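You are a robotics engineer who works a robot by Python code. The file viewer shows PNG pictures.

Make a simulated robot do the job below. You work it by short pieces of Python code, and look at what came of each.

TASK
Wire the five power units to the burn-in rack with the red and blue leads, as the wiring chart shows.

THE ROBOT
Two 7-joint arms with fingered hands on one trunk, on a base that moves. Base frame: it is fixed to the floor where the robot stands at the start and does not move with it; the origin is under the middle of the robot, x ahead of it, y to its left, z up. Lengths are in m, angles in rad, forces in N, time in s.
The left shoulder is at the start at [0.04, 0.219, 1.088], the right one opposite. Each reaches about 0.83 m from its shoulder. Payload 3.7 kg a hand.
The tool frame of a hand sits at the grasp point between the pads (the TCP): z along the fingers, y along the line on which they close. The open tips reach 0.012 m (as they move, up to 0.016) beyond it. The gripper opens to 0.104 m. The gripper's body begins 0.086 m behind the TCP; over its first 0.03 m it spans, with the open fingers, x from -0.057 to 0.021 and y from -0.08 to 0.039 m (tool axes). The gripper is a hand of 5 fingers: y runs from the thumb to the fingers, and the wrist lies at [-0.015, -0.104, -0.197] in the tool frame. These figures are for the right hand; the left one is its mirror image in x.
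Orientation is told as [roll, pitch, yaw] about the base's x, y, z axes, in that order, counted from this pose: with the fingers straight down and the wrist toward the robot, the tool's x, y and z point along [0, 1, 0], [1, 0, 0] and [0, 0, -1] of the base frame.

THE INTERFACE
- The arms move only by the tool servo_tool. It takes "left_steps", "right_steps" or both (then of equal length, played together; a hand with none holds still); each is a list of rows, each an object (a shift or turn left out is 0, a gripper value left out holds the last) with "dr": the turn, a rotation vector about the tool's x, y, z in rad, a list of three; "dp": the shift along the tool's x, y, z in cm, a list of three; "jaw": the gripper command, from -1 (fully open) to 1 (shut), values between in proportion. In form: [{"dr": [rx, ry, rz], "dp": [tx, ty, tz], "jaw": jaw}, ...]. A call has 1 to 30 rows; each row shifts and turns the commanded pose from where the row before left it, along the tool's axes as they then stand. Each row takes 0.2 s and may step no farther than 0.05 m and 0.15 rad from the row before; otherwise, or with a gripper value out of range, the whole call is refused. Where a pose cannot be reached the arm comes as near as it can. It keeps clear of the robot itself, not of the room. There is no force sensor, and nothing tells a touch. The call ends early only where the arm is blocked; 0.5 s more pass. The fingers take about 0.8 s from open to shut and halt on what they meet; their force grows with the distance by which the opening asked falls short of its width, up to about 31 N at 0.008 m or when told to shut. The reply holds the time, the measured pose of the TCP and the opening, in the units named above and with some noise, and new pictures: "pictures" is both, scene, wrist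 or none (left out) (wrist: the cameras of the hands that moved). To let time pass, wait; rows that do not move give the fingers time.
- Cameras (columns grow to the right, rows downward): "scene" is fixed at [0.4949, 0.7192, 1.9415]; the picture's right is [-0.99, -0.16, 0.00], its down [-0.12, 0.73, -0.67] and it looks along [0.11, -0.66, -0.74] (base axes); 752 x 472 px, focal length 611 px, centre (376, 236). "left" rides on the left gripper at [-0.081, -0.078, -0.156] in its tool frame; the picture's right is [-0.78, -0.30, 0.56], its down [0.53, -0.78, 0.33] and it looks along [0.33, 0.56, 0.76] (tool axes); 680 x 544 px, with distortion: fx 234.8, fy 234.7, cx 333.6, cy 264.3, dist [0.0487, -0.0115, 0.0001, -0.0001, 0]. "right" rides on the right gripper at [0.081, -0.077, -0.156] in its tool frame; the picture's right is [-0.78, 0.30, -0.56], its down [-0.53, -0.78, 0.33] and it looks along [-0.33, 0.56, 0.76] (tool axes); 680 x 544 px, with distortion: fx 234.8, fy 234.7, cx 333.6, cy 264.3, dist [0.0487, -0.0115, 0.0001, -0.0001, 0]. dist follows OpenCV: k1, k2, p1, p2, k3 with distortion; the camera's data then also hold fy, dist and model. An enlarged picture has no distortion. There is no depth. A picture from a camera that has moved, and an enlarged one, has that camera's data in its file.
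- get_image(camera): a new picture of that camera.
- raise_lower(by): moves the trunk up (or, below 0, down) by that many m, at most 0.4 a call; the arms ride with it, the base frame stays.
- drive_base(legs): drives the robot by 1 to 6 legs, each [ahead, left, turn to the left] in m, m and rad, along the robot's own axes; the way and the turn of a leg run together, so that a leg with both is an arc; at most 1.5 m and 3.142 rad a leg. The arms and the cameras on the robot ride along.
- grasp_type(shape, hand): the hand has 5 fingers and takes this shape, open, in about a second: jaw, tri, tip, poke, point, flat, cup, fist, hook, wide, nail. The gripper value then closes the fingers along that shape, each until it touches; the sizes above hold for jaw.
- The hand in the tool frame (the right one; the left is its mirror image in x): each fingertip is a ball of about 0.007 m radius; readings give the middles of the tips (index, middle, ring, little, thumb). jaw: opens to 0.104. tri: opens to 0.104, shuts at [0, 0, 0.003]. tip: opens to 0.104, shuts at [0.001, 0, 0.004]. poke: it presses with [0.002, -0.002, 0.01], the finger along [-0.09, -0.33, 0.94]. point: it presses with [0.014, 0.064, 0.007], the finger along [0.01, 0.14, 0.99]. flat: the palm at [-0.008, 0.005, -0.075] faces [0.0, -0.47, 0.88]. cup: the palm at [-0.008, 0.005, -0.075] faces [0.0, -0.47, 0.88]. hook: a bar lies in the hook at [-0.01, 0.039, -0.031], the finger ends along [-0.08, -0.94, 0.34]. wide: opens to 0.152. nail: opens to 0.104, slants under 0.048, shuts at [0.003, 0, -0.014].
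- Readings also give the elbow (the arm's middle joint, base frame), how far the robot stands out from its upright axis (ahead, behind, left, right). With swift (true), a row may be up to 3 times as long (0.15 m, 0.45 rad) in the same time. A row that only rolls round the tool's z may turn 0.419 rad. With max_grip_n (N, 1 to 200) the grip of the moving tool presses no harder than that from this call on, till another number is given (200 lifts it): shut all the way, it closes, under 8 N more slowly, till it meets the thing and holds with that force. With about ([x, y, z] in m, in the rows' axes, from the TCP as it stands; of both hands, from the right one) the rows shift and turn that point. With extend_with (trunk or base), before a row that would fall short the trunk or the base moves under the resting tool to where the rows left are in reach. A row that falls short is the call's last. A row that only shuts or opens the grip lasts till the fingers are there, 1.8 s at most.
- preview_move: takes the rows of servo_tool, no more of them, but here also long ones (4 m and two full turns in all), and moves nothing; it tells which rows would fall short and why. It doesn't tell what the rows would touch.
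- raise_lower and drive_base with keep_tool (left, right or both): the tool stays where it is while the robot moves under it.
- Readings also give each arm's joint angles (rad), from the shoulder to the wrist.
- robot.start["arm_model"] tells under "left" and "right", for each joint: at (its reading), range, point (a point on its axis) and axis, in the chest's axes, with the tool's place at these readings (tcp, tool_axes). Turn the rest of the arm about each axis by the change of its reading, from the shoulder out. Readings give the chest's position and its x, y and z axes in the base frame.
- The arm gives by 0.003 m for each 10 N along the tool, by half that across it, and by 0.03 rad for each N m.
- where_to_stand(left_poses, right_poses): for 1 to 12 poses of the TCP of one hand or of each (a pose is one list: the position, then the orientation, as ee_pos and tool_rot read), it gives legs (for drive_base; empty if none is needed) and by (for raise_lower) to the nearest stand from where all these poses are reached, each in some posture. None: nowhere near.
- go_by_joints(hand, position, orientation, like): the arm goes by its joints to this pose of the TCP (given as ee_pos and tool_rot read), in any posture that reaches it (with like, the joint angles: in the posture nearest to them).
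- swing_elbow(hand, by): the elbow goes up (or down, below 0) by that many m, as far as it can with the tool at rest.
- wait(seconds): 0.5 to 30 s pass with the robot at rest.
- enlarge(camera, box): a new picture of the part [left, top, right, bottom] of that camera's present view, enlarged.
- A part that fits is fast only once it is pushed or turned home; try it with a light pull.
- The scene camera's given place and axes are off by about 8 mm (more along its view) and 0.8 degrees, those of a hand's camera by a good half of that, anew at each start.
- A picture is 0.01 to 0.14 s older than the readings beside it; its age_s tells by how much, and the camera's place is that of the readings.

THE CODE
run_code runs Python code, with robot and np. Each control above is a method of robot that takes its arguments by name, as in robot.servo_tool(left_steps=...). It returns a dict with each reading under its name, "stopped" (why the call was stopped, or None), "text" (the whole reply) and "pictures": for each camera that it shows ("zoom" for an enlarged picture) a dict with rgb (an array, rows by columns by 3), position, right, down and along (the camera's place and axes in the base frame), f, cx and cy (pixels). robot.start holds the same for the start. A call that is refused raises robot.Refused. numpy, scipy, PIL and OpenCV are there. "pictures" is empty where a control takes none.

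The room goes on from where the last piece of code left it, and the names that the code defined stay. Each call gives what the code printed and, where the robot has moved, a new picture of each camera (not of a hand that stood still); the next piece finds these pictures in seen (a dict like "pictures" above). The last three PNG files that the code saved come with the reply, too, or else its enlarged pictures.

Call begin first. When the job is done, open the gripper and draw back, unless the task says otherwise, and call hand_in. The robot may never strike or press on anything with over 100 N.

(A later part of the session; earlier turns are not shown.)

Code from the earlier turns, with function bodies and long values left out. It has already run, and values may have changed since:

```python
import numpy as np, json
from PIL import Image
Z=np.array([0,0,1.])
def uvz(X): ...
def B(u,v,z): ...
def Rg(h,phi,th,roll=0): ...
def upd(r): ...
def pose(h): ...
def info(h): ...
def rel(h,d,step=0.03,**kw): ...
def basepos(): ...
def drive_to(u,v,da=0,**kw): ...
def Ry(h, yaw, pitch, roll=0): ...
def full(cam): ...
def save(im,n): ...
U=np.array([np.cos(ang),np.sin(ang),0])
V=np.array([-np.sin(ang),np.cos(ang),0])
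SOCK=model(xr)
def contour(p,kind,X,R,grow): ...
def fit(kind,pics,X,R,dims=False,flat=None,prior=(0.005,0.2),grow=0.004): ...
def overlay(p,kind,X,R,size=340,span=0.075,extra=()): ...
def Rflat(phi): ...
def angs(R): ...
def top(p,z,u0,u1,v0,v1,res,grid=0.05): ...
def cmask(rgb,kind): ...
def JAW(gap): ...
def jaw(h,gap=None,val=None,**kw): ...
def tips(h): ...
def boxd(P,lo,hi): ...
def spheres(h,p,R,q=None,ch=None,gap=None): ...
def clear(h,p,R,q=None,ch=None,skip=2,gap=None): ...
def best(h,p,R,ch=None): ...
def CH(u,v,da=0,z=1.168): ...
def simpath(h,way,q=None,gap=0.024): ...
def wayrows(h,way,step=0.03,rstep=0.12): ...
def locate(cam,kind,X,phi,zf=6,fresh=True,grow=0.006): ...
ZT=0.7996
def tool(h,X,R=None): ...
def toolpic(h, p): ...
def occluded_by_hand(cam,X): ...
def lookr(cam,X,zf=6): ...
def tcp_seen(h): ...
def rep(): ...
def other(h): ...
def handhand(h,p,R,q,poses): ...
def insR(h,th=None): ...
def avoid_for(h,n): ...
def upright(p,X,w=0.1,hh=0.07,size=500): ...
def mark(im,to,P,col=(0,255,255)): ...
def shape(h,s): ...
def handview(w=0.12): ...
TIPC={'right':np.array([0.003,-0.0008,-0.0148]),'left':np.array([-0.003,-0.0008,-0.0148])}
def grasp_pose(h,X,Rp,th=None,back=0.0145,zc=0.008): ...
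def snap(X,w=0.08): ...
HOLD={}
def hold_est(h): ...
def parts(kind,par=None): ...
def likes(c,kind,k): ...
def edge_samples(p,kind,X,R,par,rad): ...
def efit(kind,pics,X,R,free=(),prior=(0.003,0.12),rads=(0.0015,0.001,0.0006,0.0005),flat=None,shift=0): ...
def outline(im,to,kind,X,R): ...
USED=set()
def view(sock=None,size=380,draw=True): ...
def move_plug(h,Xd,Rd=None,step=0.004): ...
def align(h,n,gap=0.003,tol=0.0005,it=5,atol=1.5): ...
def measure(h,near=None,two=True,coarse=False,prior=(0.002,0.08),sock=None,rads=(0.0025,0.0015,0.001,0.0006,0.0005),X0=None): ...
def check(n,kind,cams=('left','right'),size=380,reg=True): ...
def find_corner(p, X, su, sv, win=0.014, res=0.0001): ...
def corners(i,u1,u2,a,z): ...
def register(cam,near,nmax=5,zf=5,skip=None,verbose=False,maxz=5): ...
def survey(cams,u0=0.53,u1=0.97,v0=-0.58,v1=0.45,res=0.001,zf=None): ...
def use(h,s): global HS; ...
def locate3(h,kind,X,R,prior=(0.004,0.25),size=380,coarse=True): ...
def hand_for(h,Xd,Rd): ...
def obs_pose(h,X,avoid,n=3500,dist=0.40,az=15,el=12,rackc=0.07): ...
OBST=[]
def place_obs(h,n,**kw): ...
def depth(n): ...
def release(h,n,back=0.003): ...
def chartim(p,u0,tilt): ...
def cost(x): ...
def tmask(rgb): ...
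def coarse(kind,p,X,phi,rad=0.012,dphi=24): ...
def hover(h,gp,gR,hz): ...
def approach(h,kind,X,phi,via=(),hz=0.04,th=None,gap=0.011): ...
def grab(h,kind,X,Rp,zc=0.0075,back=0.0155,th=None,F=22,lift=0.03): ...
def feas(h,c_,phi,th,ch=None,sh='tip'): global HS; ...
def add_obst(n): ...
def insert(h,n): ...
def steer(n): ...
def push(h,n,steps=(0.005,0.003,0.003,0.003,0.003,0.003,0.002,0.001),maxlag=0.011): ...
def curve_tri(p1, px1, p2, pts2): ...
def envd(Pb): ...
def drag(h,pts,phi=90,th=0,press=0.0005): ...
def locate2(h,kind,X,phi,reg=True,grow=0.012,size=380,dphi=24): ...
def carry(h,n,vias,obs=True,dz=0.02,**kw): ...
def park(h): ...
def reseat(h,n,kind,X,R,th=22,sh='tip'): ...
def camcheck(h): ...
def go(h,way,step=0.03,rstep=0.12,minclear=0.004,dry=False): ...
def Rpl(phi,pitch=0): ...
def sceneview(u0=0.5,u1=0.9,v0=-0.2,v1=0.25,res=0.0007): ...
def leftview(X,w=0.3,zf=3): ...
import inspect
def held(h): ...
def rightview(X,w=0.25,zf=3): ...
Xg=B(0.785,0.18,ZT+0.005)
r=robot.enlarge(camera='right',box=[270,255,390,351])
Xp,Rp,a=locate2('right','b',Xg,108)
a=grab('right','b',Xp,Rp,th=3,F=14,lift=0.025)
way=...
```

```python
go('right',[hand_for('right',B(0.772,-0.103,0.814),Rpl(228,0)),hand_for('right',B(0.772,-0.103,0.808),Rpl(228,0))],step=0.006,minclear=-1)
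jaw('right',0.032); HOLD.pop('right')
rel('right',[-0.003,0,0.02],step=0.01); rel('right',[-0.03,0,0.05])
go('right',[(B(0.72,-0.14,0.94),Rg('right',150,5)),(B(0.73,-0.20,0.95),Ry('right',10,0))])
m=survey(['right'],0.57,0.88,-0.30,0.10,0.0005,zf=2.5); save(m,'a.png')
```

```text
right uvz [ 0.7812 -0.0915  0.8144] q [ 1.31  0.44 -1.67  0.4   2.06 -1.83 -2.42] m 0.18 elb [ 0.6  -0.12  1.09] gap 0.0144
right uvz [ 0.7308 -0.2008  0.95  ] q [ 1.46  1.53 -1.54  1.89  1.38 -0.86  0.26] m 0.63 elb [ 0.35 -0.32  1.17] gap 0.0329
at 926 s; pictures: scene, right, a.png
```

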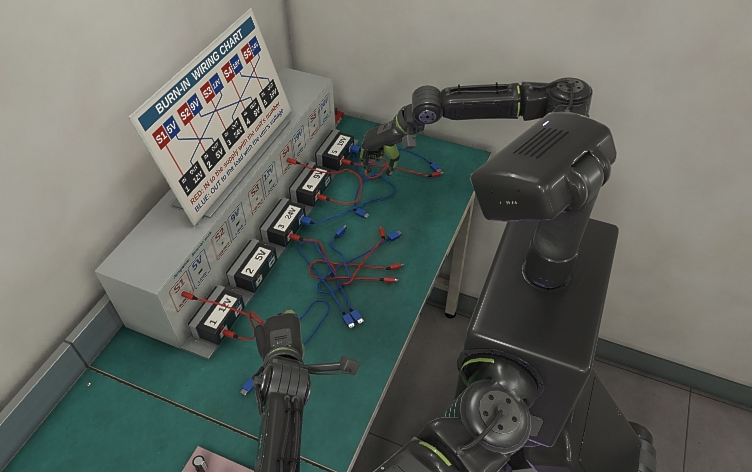

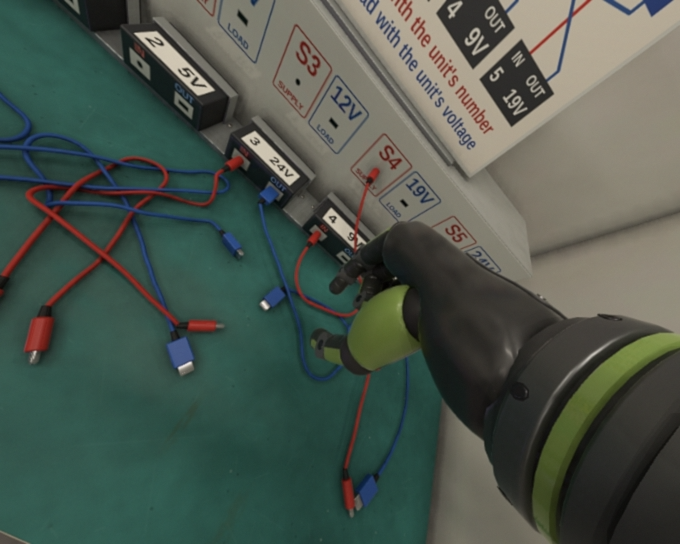

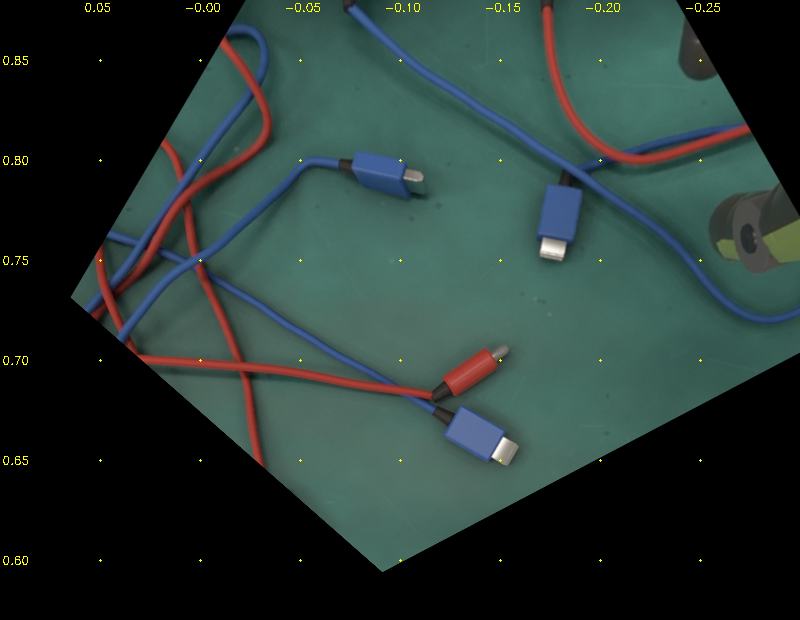

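```python
drag('right',[(0.681,-0.157),(0.700,-0.146),(0.709,-0.136)],phi=60)
go('right',[(B(0.73,-0.20,0.95),Ry('right',10,0))])
use('right','nail'); jaw('right',0.022)
m=survey(['right'],0.60,0.85,-0.25,0.05,0.0005,zf=2.5); save(m,'a.png')
```

```text
right uvz [ 0.6822 -0.161   0.8238] q [ 1.17  1.38 -1.68  2.14  0.52 -1.15  1.63] m 0.38 elb [ 0.38 -0.31  1.14] gap 0.0001
[0.0031 0.0017 0.0033]
[ 0.0001 -0.001   0.0017]
right uvz [ 0.7295 -0.1987  0.9511] q [ 1.39  1.54 -1.46  1.89  1.39 -0.87  0.25] m 0.62 elb [ 0.35 -0.32  1.17] gap 0.0001
at 940 s; pictures: scene, right, a.png
```

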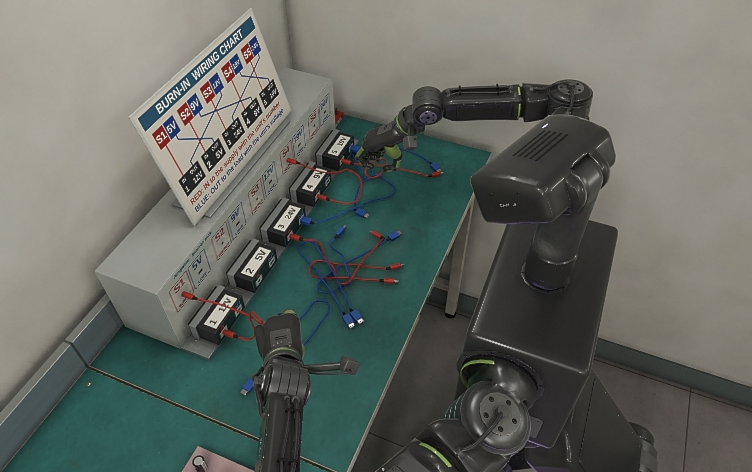

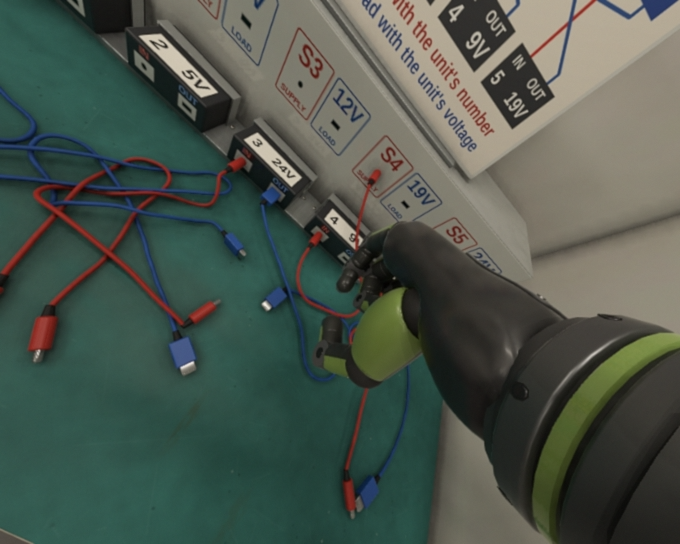

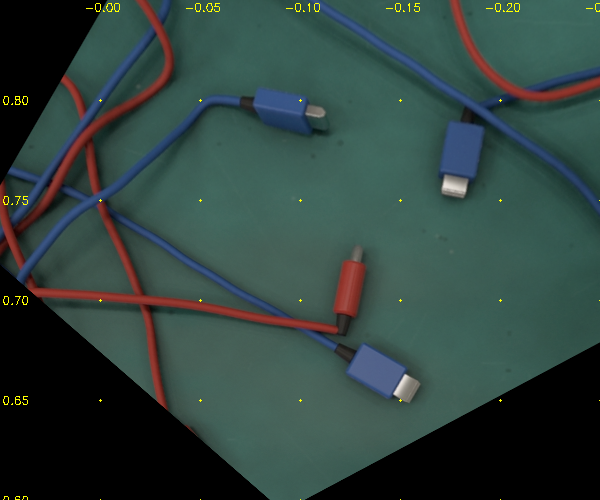

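```python
Xg=B(0.719,-0.1275,ZT+0.006)
gp,gR=grasp_pose('right',Xg,Rflat(-10),17); hv=hover('right',gp,gR,0.035)
go('right',[(B(0.70,-0.16,0.90),Rg('right',40,17)),(hv+Z*0.02,gR),(hv,gR)])
Xp,Rp,a=locate2('right','r',Xg,-10); save(a,'a.png')
```

```text
right uvz [ 0.7155 -0.1106  0.8288] q [ 1.19  0.91 -1.61  1.94  0.78 -1.89  2.91] m 0.09 elb [ 0.51 -0.24  1.08] gap 0.0217
located [ 0.7157 -0.1264  0.8056] -11.3 [[116, 33, 34]] 0.86 dz 1.0 [-12.   -1.4  -0. ]
at 944 s; pictures: scene, right, a.png
```

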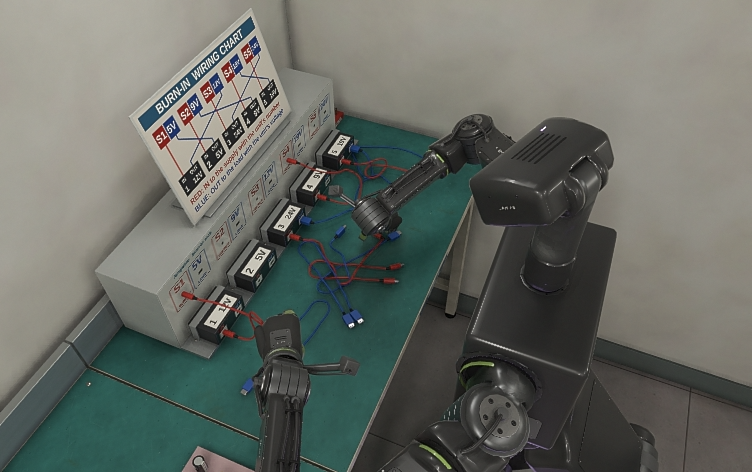

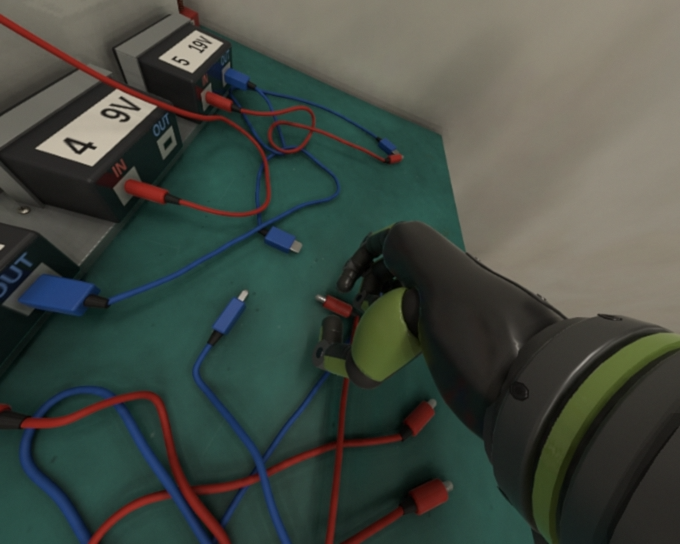

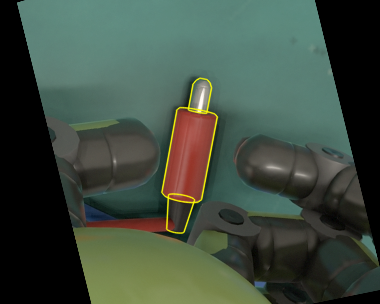

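```python
a=grab('right','r',Xp,Rp,zc=0.0068,back=0.015,F=22); save(a,'a.png')
```

```text
located [ 0.7156 -0.1263  0.8056] -11.2 [[91, 31, 34]] 0.82 dz 0.5 [-12.   -1.7  -0. ]
grab z 0.7934 want 0.7914 gap 0.0071 0.0053
plug [ 0.7174 -0.1221  0.8359] [-3.9  2.6 -0.3] [[64, 22, 33]] tool [18.  -5.3 -9.7] gap 0.0053
at 951 s; pictures: scene, right, a.png
```

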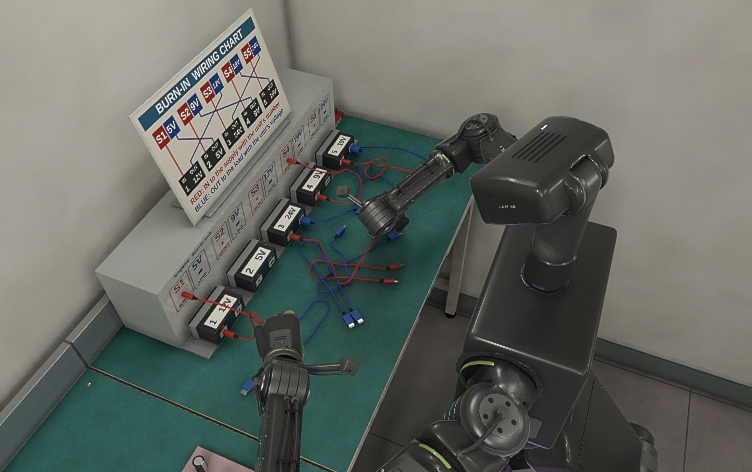

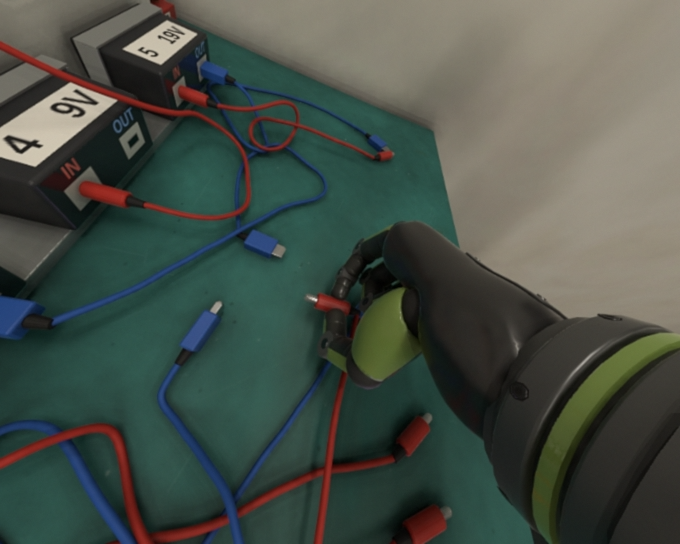

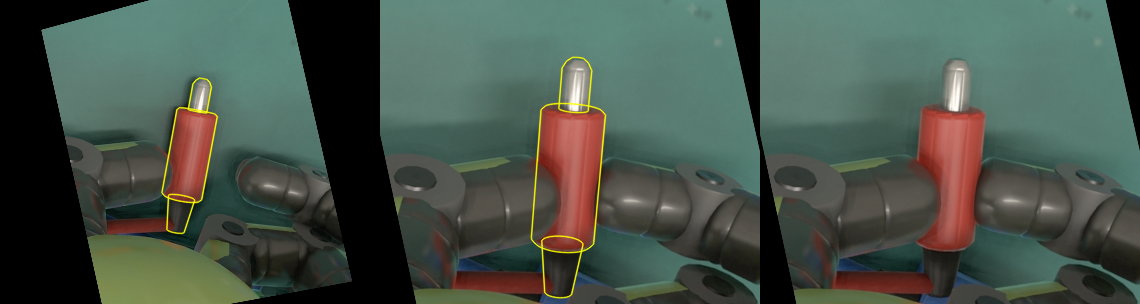

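```python
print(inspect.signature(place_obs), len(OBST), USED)
way=[hand_for('right',B(0.735,-0.09,0.89),Rpl(0,0)),hand_for('right',B(0.80,-0.04,0.94),Rpl(0,0))]
go('right',way,step=0.02)
save(leftview(B(0.77,0.02,0.85),0.3,3),'c.png')
carry('right','S3',[(0.87,-0.025,0.945,0)],dz=0.005,el=8)
```

```text
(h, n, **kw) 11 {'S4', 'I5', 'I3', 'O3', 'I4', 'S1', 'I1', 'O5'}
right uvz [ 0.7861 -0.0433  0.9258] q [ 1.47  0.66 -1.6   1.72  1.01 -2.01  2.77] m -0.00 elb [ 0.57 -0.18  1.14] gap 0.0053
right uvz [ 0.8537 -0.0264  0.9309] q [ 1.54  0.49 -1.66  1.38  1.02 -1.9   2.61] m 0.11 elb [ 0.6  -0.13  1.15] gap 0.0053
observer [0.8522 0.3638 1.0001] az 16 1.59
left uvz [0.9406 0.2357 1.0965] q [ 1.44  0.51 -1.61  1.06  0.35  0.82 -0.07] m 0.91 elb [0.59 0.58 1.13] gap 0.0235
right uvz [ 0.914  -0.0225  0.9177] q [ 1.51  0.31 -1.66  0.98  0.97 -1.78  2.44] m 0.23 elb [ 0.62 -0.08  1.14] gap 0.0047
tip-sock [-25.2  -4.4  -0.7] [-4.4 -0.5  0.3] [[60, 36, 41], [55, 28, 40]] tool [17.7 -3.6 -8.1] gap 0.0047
at 960 s; pictures: scene, right, left, c.png, a.png
```

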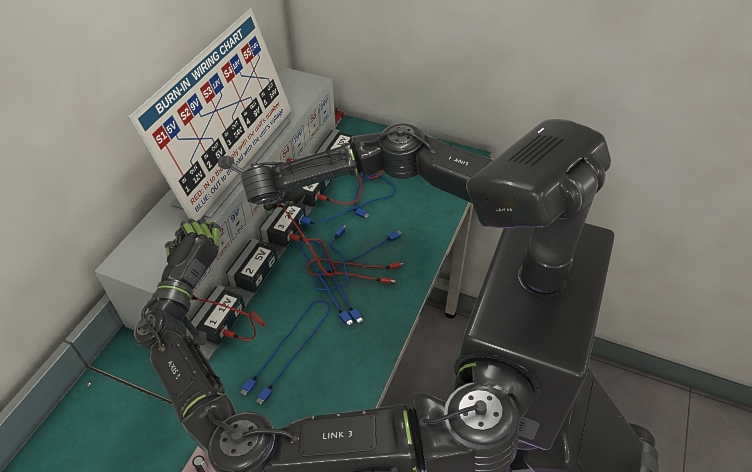

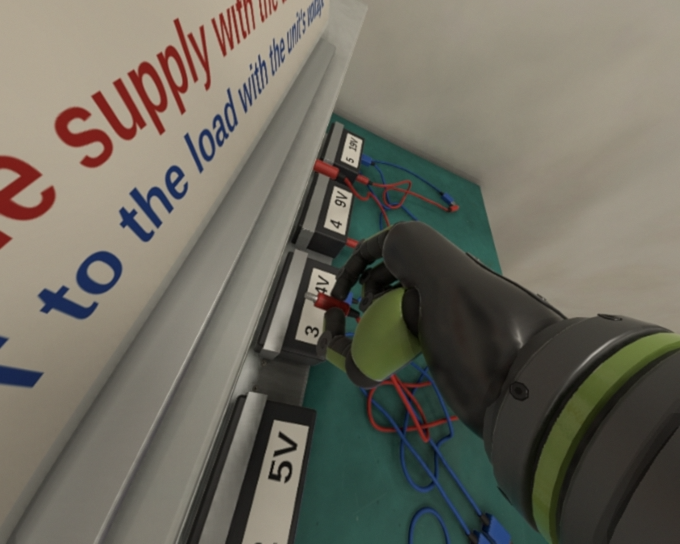

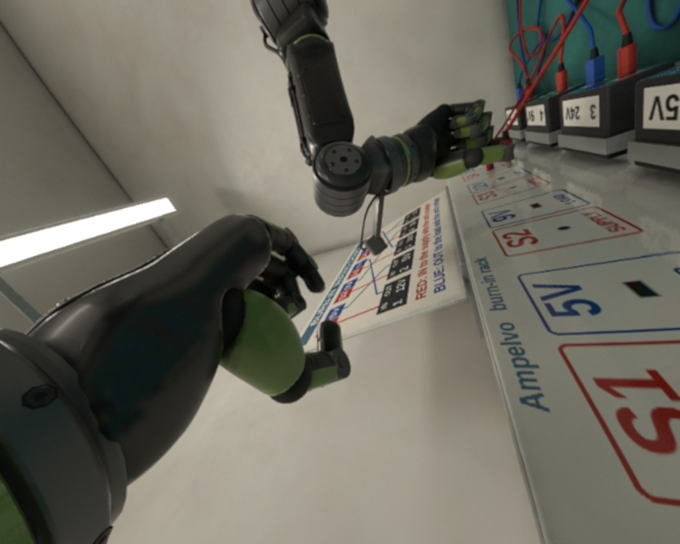

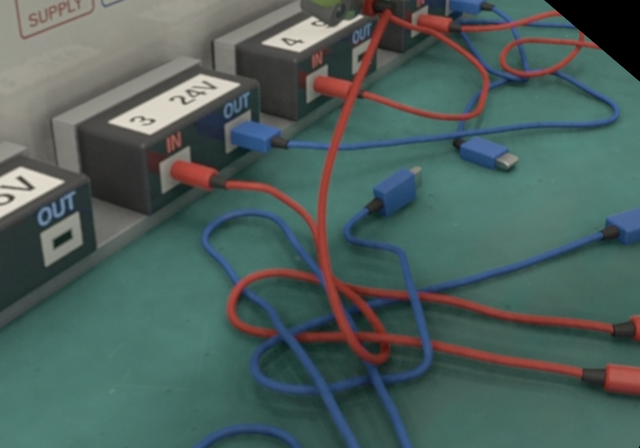

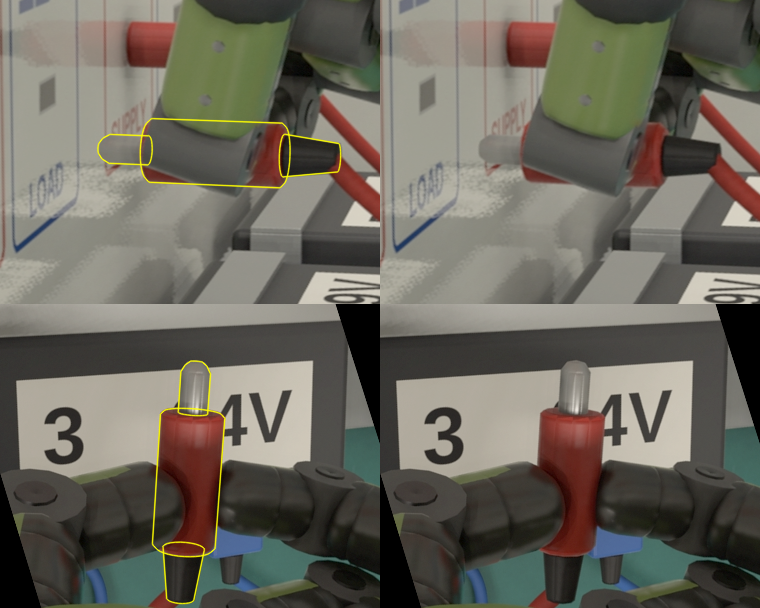

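```python
ok=insert('right','S3'); print(ok)
```

```text
tip-sock [-9.4  0.2  0.5] [-0.2 -0.3  0.1] [[61, 40, 40], [55, 38, 42]] tool [17.8 -3.6 -8.2] gap 0.0047
tip-sock [-3.7  0.5 -0.1] [ 0.  -0.1  0.2] [[62, 4, 39], [57, 36, 40]] tool [17.8 -3.7 -8.1] gap 0.0047
tip-sock [-2.5  0.3  0.1] [0.1 0.1 0.2] [[50, 0, 40], [52, 36, 39]] tool [17.7 -3.7 -8.3] gap 0.0047
tip-sock [1.  0.3 0.2] [ 2.1 -0.3  0.2] [[28, 0, 41], [53, 32, 41]] tool [17.2 -4.2 -8.2] gap 0.0048
tip-sock [2.6 1.6 0.5] [1.9 0.9 0.1] [[15, 0, 41], [49, 15, 40]] tool [16.8 -4.6 -9.3] gap 0.0042
tip-sock [4.  2.1 0.6] [4.8 1.5 0.1] [[22, 0, 38], [46, 11, 43]] tool [15.8 -5.4 -9.4] gap 0.0041
tip-sock [5.2 0.7 0.3] [3.1 0.1 0.1] [[11, 5, 36], [47, 19, 41]] tool [15.1 -4.4 -9.4] gap 0.0044
tip-sock [ 9.5 -0.2  0.3] [0.2 1.2 0.2] [[12, 0, 37], [42, 8, 33]] tool [15.4 -3.3 -9.2] gap 0.0046
tip-sock [ 9.6 -0.4  0.1] [-0.1  0.3  0.2] [[11, 0, 40], [45, 8, 32]] tool [15.3 -3.2 -9. ] gap 0.0046
home; lag 5.0
inserted True
check S3 front-face [0.1 0.2 0. ] [ 0.2  0.2 -0. ] [[121, 2, 39], [117, 0, 32]]
True
at 973 s; pictures: scene, right, a.png, b.png
```

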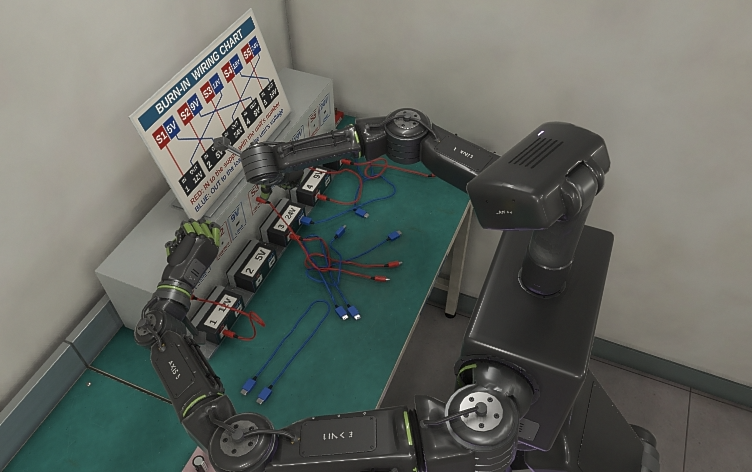

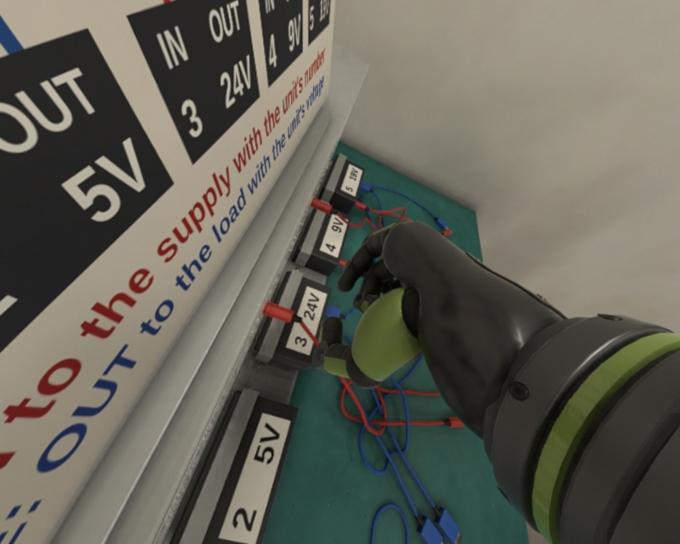

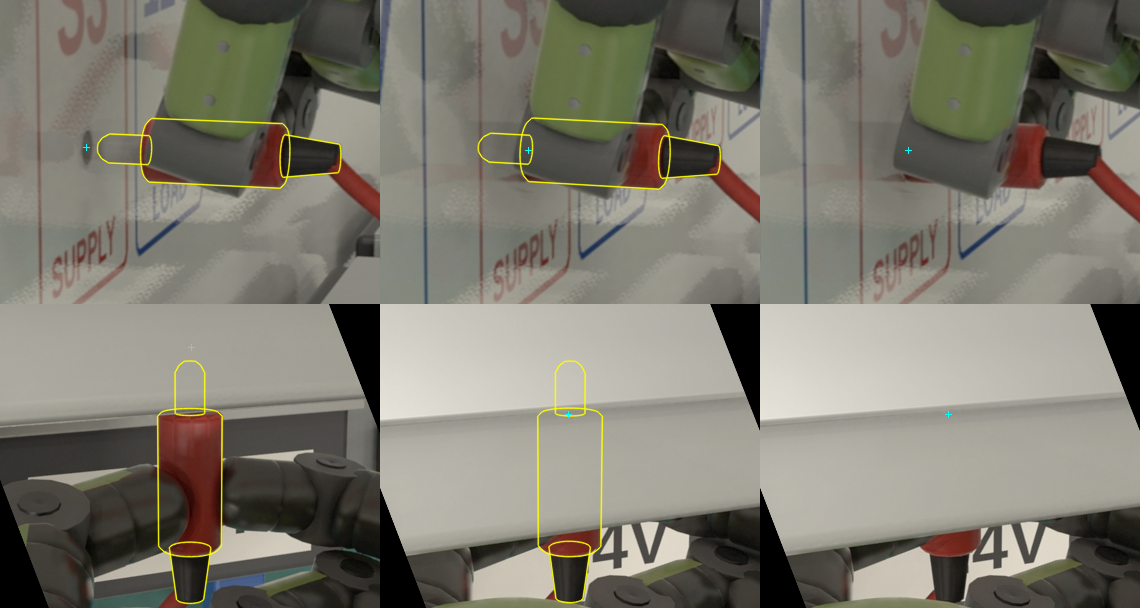

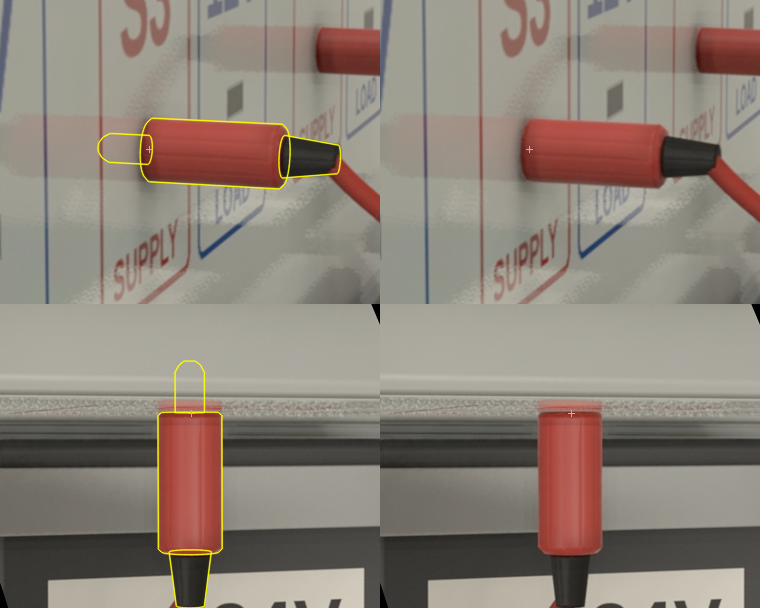

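```python
print(USED)
p,R=pose('left')
go('left',[(p-U*0.10+V*0.03,R),(B(0.68,0.33,0.98),Ry('left',-55,20))])
p,R=pose('right')
go('right',[(B(0.80,-0.06,0.99),R),(B(0.73,-0.15,0.98),Ry('right',10,0))])
m=survey(['right'],0.55,0.90,-0.25,0.25,0.0005,zf=2.0); save(m,'a.png')
save(leftview(B(0.77,0.02,0.83),0.3,3),'b.png')
```

```text
{'S4', 'I5', 'I3', 'O3', 'I4', 'S1', 'I1', 'S3', 'O5'}
left uvz [0.6813 0.3281 0.9822] q [ 1.57  1.18 -1.73  2.29  1.17 -0.48  0.34] m 0.22 elb [0.45 0.73 1.17] gap 0.0235
right uvz [ 0.7301 -0.1529  0.9788] q [ 1.87  1.48 -1.88  2.    1.33 -0.94  0.44] m 0.51 elb [ 0.37 -0.31  1.18] gap 0.0233
at 983 s; pictures: scene, right, left, a.png, b.png
```

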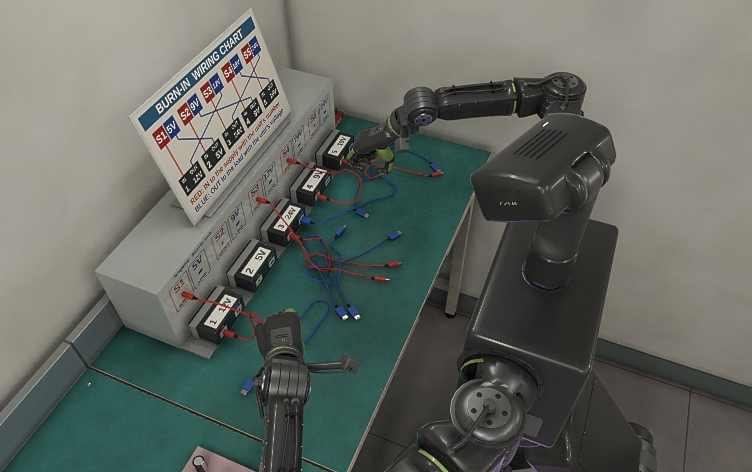

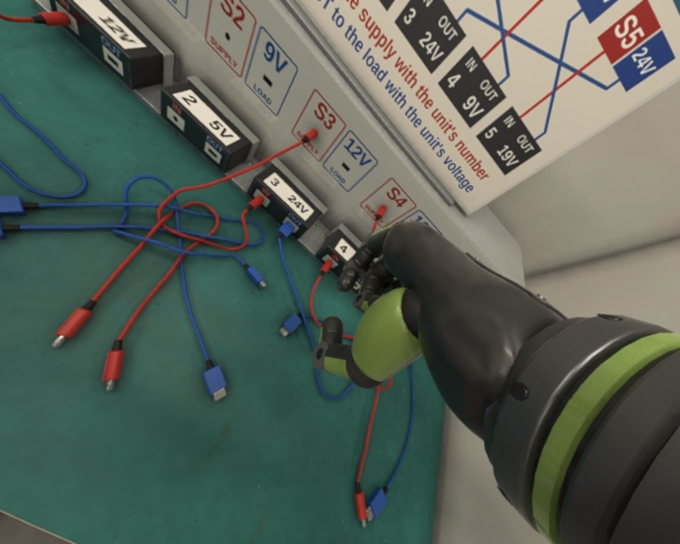

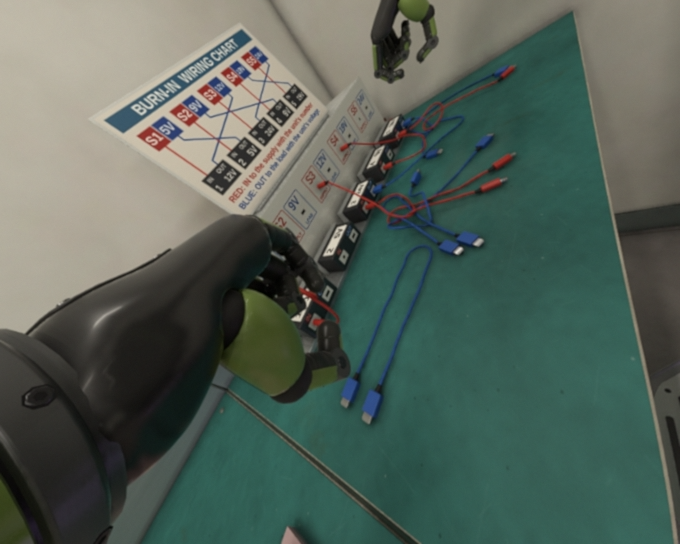

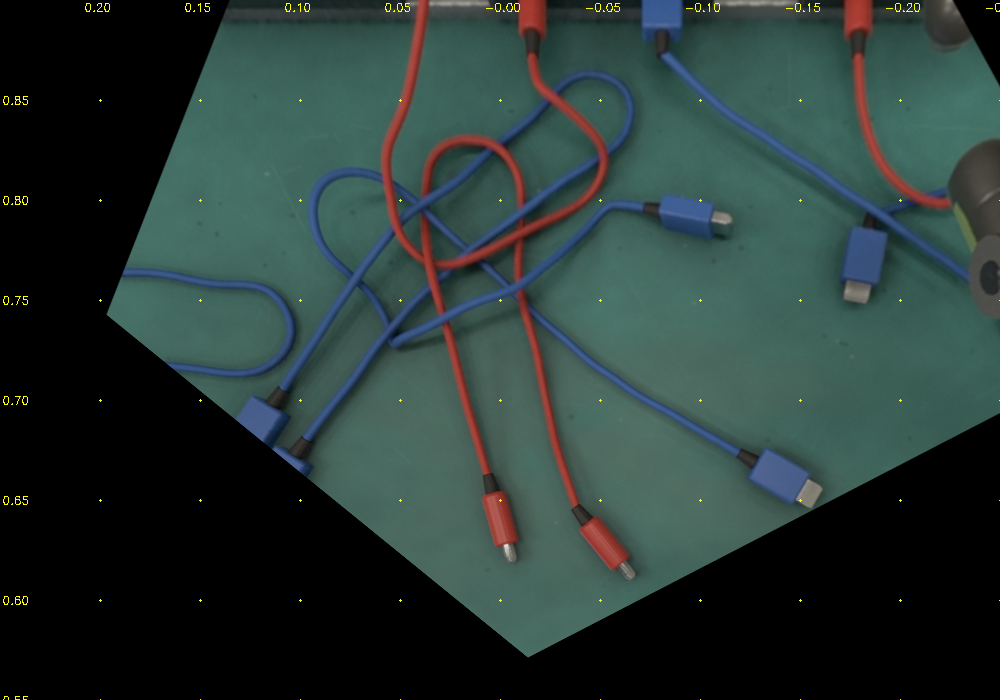

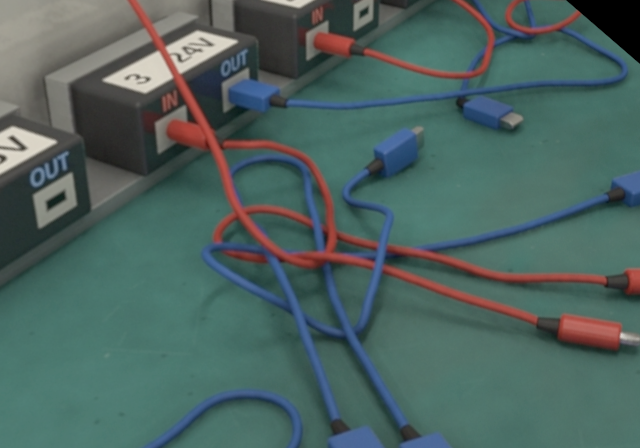

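```python
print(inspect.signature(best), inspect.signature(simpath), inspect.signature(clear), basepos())
bp=basepos()[0]
def ins_margin(h,n,bu,bv,th=17):
    s=uvz(SOCK[n]) if not isinstance(SOCK[n],(tuple,list,dict)) else None
    out=[]
    R=Rg(h,0,th)
    for du in (-0.08,0.0):
        p=B(s[0]+du-0.016-(bu-bp[0]),s[1]-(bv-bp[1]),s[2]+0.001)-R@TIPC[h]
        m,q=best(h,p,R)
        out.append(round(float(m),2))
    return out
print(SOCK['O2'])
for n in ('O2','I2','L2','S2','L3'):
    print(n,'right',[(bv,ins_margin('right',n,0.27,bv)) for bv in (0.18,0.22,0.26,0.30)])
for n in ('O1','L1','I2','S2'):
    print(n,'left',[(bv,ins_margin('left',n,0.27,bv)) for bv in (-0.02,0.03,0.08,0.13)])
```

```text
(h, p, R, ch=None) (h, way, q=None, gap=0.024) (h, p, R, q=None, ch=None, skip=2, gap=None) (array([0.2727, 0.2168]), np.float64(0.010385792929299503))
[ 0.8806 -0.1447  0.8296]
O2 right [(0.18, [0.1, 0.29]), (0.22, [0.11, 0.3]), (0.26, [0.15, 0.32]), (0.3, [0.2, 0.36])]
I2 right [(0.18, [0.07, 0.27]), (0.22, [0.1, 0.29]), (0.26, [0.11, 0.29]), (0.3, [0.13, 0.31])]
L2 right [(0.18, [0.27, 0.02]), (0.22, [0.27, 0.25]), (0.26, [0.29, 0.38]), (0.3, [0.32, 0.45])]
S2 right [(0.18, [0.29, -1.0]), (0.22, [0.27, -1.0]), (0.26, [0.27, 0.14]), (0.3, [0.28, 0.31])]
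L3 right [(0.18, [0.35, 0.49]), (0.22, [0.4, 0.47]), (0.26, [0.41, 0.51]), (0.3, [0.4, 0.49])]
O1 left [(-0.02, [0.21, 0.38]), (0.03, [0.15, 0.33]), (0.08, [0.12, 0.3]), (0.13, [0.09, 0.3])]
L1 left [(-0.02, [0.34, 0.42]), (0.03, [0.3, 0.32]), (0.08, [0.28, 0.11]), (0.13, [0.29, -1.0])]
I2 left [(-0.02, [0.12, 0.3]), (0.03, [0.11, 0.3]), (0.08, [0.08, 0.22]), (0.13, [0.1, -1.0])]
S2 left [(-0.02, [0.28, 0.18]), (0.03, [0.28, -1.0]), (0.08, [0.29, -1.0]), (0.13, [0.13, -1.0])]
at 983 s; pictures: none, as the robot has not moved
```

```python
p,R=pose('left')
go('left',[(B(0.60,0.42,1.0),Ry('left',-60,10))])
c=full('left'); print(type(c), c.keys() if isinstance(c,dict) else None)
save(c['rgb'],'a.png')
print(uvz(np.array(c['position'])))
```

```text
left uvz [0.5979 0.4191 1.0004] q [ 1.69  1.54 -1.68  2.42  1.77 -0.77 -0.26] m 0.10 elb [0.34 0.75 1.18] gap 0.0235
<class 'dict'> dict_keys(['position', 'right', 'down', 'along', 'f', 'cx', 'cy', 'fy', 'dist', 'model', 'age_s', 'rgb', 'raw', 'cam'])
[0.4798 0.4623 1.1296]
at 984 s; pictures: scene, left, a.png
```

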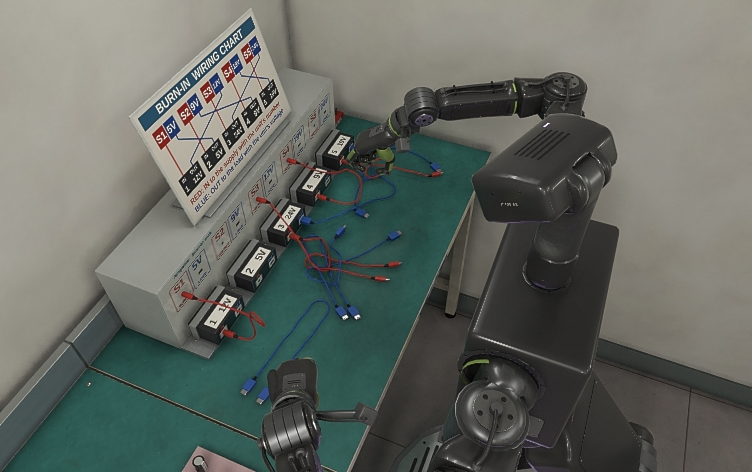

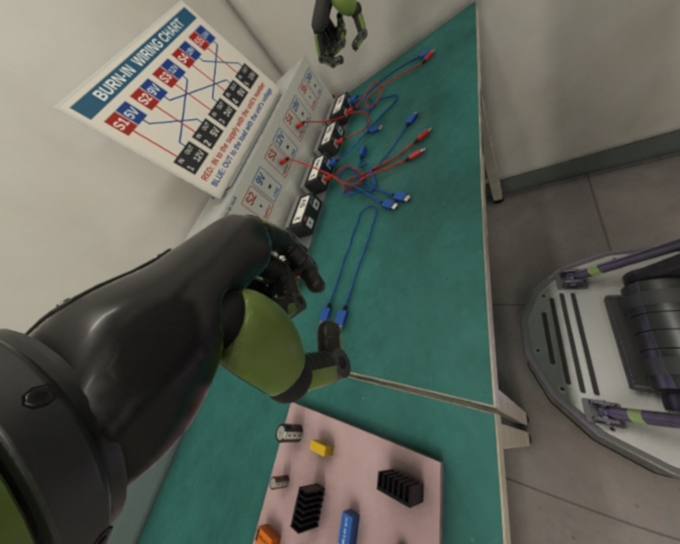

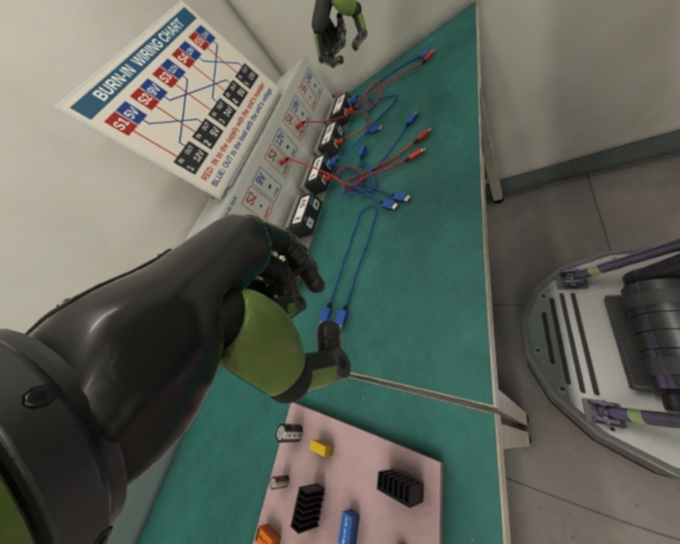

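```python
import cv2
def bp_(c,px,z):
    K=np.array([[c['f'],0,c['cx']],[0,c['fy'],c['cy']],[0,0,1]]); n=cv2.undistortPoints(np.array([[px]],float),K,np.array(c['dist']))[0,0]
    d=np.array(c['right'])*n[0]+np.array(c['down'])*n[1]+np.array(c['along']); o=np.array(c['position'])
    return uvz(o+d*(z-o[2])/d[2])
for px in [(535,288),(521,325),(527,365),(550,400),(585,432),(630,458),(678,477)]:
    print(px,bp_(c,px,0.1).round(3),bp_(c,px,0.25).round(3))
print('leg',bp_(c,(528,422),0),bp_(c,(530,437),0),bp_(c,(526,414),0))
```

```text
(535, 288) [0.479 0.007 0.1  ] [0.479 0.073 0.25 ]
(521, 325) [0.53  0.144 0.1  ] [0.523 0.19  0.25 ]
(527, 365) [0.528 0.274 0.1  ] [0.521 0.301 0.25 ]
(550, 400) [0.486 0.363 0.1  ] [0.485 0.377 0.25 ]
(585, 432) [0.427 0.424 0.1  ] [0.435 0.429 0.25 ]
(630, 458) [0.357 0.457 0.1  ] [0.375 0.458 0.25 ]
(678, 477) [0.288 0.471 0.1  ] [0.316 0.47  0.25 ]
leg [0.5493 0.4311 0.    ] [0.549  0.4713 0.    ] [0.5519 0.4095 0.    ]
at 984 s; pictures: none, as the robot has not moved
```

```python
drive_to(0.29,0.12)
use('right','tip'); jaw('right',0.028)
go('left',[(B(0.68,0.33,0.98),Ry('left',-55,20))])
print(feas('right',(0.79,-0.105),260,3), feas('right',(0.79,-0.105),250,3))
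Xg=B(0.789,-0.107,ZT+0.01)
gp,gR=grasp_pose('right',Xg,Rflat(255),3); hv=hover('right',gp,gR,0.045)
way=[(B(0.70,-0.15,0.93),Rg('right',160,3)),(B(0.73,-0.11,0.90),Rg('right',220,3)),(hv,gR)]
go('right',way,dry=True)
```

```text
base (array([0.2876, 0.1239]), np.float64(0.007385792929299501))
left uvz [0.6808 0.3296 0.9796] q [ 1.57  1.49 -1.73  2.24  1.86 -0.48 -0.47] m 0.28 elb [0.37 0.66 1.17] gap 0.0235
(0.17, 0.011, 'rack', array([ 1.3,  0.3, -1.7,  0.7,  1.9, -1.8, -2.6])) (0.21, 0.011, 'rack', array([ 1.3,  0.4, -1.7,  0.7,  1.9, -1.8, -2.5]))
(0.014, 12, 'rack') 0.14 0.0002 [ 1.45  0.31 -1.89  0.57  2.09 -1.87 -2.61] every row is in reach
at 990 s; pictures: scene, right, left
```

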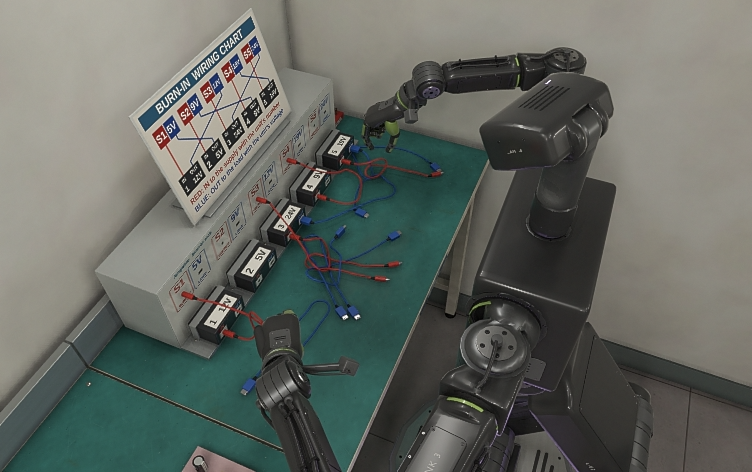

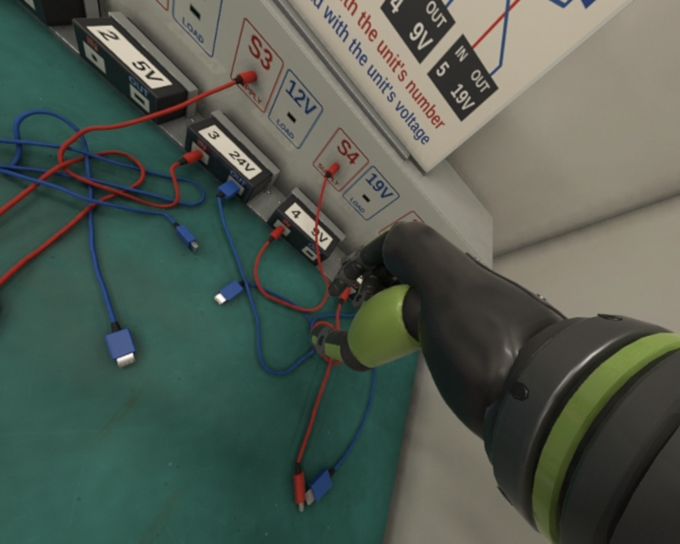

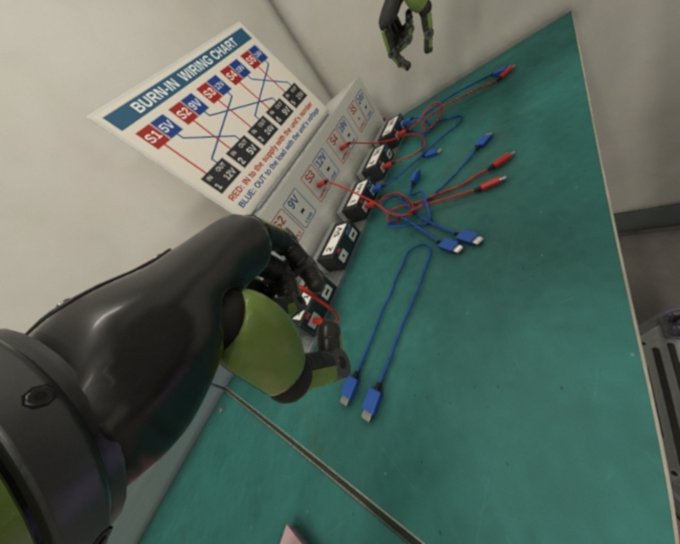

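```python
use('left','tip'); jaw('left',0.028)
print(feas('left',(0.79,-0.105),-100,3), feas('left',(0.585,0.135),-235,3), feas('left',(0.585,0.135),-200,3))
gp,gR=grasp_pose('left',Xg,Rflat(-100),3); hv=hover('left',gp,gR,0.045)
way=[(B(0.70,0.12,0.95),Rg('left',-110,3)),(B(0.73,-0.09,0.91),gR),(hv,gR)]
go('left',way,dry=True)
print(uvz(pose('right')[0]))
```

```text
(0.03, 0.056, 'unit', array([ 1.1, -0.4, -1.5,  0.9,  0.5, -1.2,  1.3])) (0.79, 0.196, 'unit', array([ 1.3,  0.4, -1.7,  1.7,  1.9, -1.2, -1.3])) (0.56, 0.229, 'unit', array([ 1. ,  0.6, -1.5,  1.9,  1.5, -1. , -0.7]))
(0.058, 4, 'table') 0.05 0.0002 [ 1.34 -0.35 -1.73  1.07  0.77 -1.21  1.46] every row is in reach
[ 0.7475 -0.2488  0.9783]
at 993 s; pictures: scene
```

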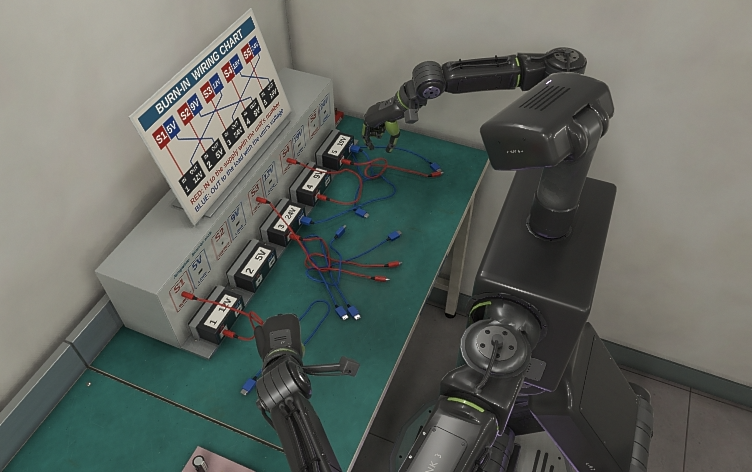

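```python
go('right',[(B(0.72,-0.30,1.0),Ry('right',30,10))])
drive_to(0.29,0.075)
info('right')
go('left',way)
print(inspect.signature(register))
X0=B(0.789,-0.107,ZT+0.0095)
from scipy.spatial.transform import Rotation as Rot_
R0=Rflat(-100)@Rot_.from_euler('x',90,degrees=True).as_matrix()
res=locate3('left','b',X0,R0,prior=(0.005,0.3))
save(view(draw=True) if False else np.hstack([np.array(Image.fromarray(x).resize((480,384))) for x in [robot.enlarge(camera='left',box=[280,240,420,352])['pictures']['zoom']['rgb']]]),'a.png')
```

```text
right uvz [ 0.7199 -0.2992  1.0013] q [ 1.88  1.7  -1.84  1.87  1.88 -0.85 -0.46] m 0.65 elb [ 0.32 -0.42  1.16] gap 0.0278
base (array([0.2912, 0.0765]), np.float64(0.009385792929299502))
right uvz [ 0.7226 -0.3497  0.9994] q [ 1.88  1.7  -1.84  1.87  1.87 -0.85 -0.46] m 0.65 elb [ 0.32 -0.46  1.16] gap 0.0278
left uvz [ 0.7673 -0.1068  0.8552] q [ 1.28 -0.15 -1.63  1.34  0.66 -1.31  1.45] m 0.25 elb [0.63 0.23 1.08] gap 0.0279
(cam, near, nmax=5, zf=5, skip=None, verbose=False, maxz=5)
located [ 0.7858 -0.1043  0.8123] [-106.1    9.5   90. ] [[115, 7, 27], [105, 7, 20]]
at 1001 s; pictures: scene, right, left, a.png
```

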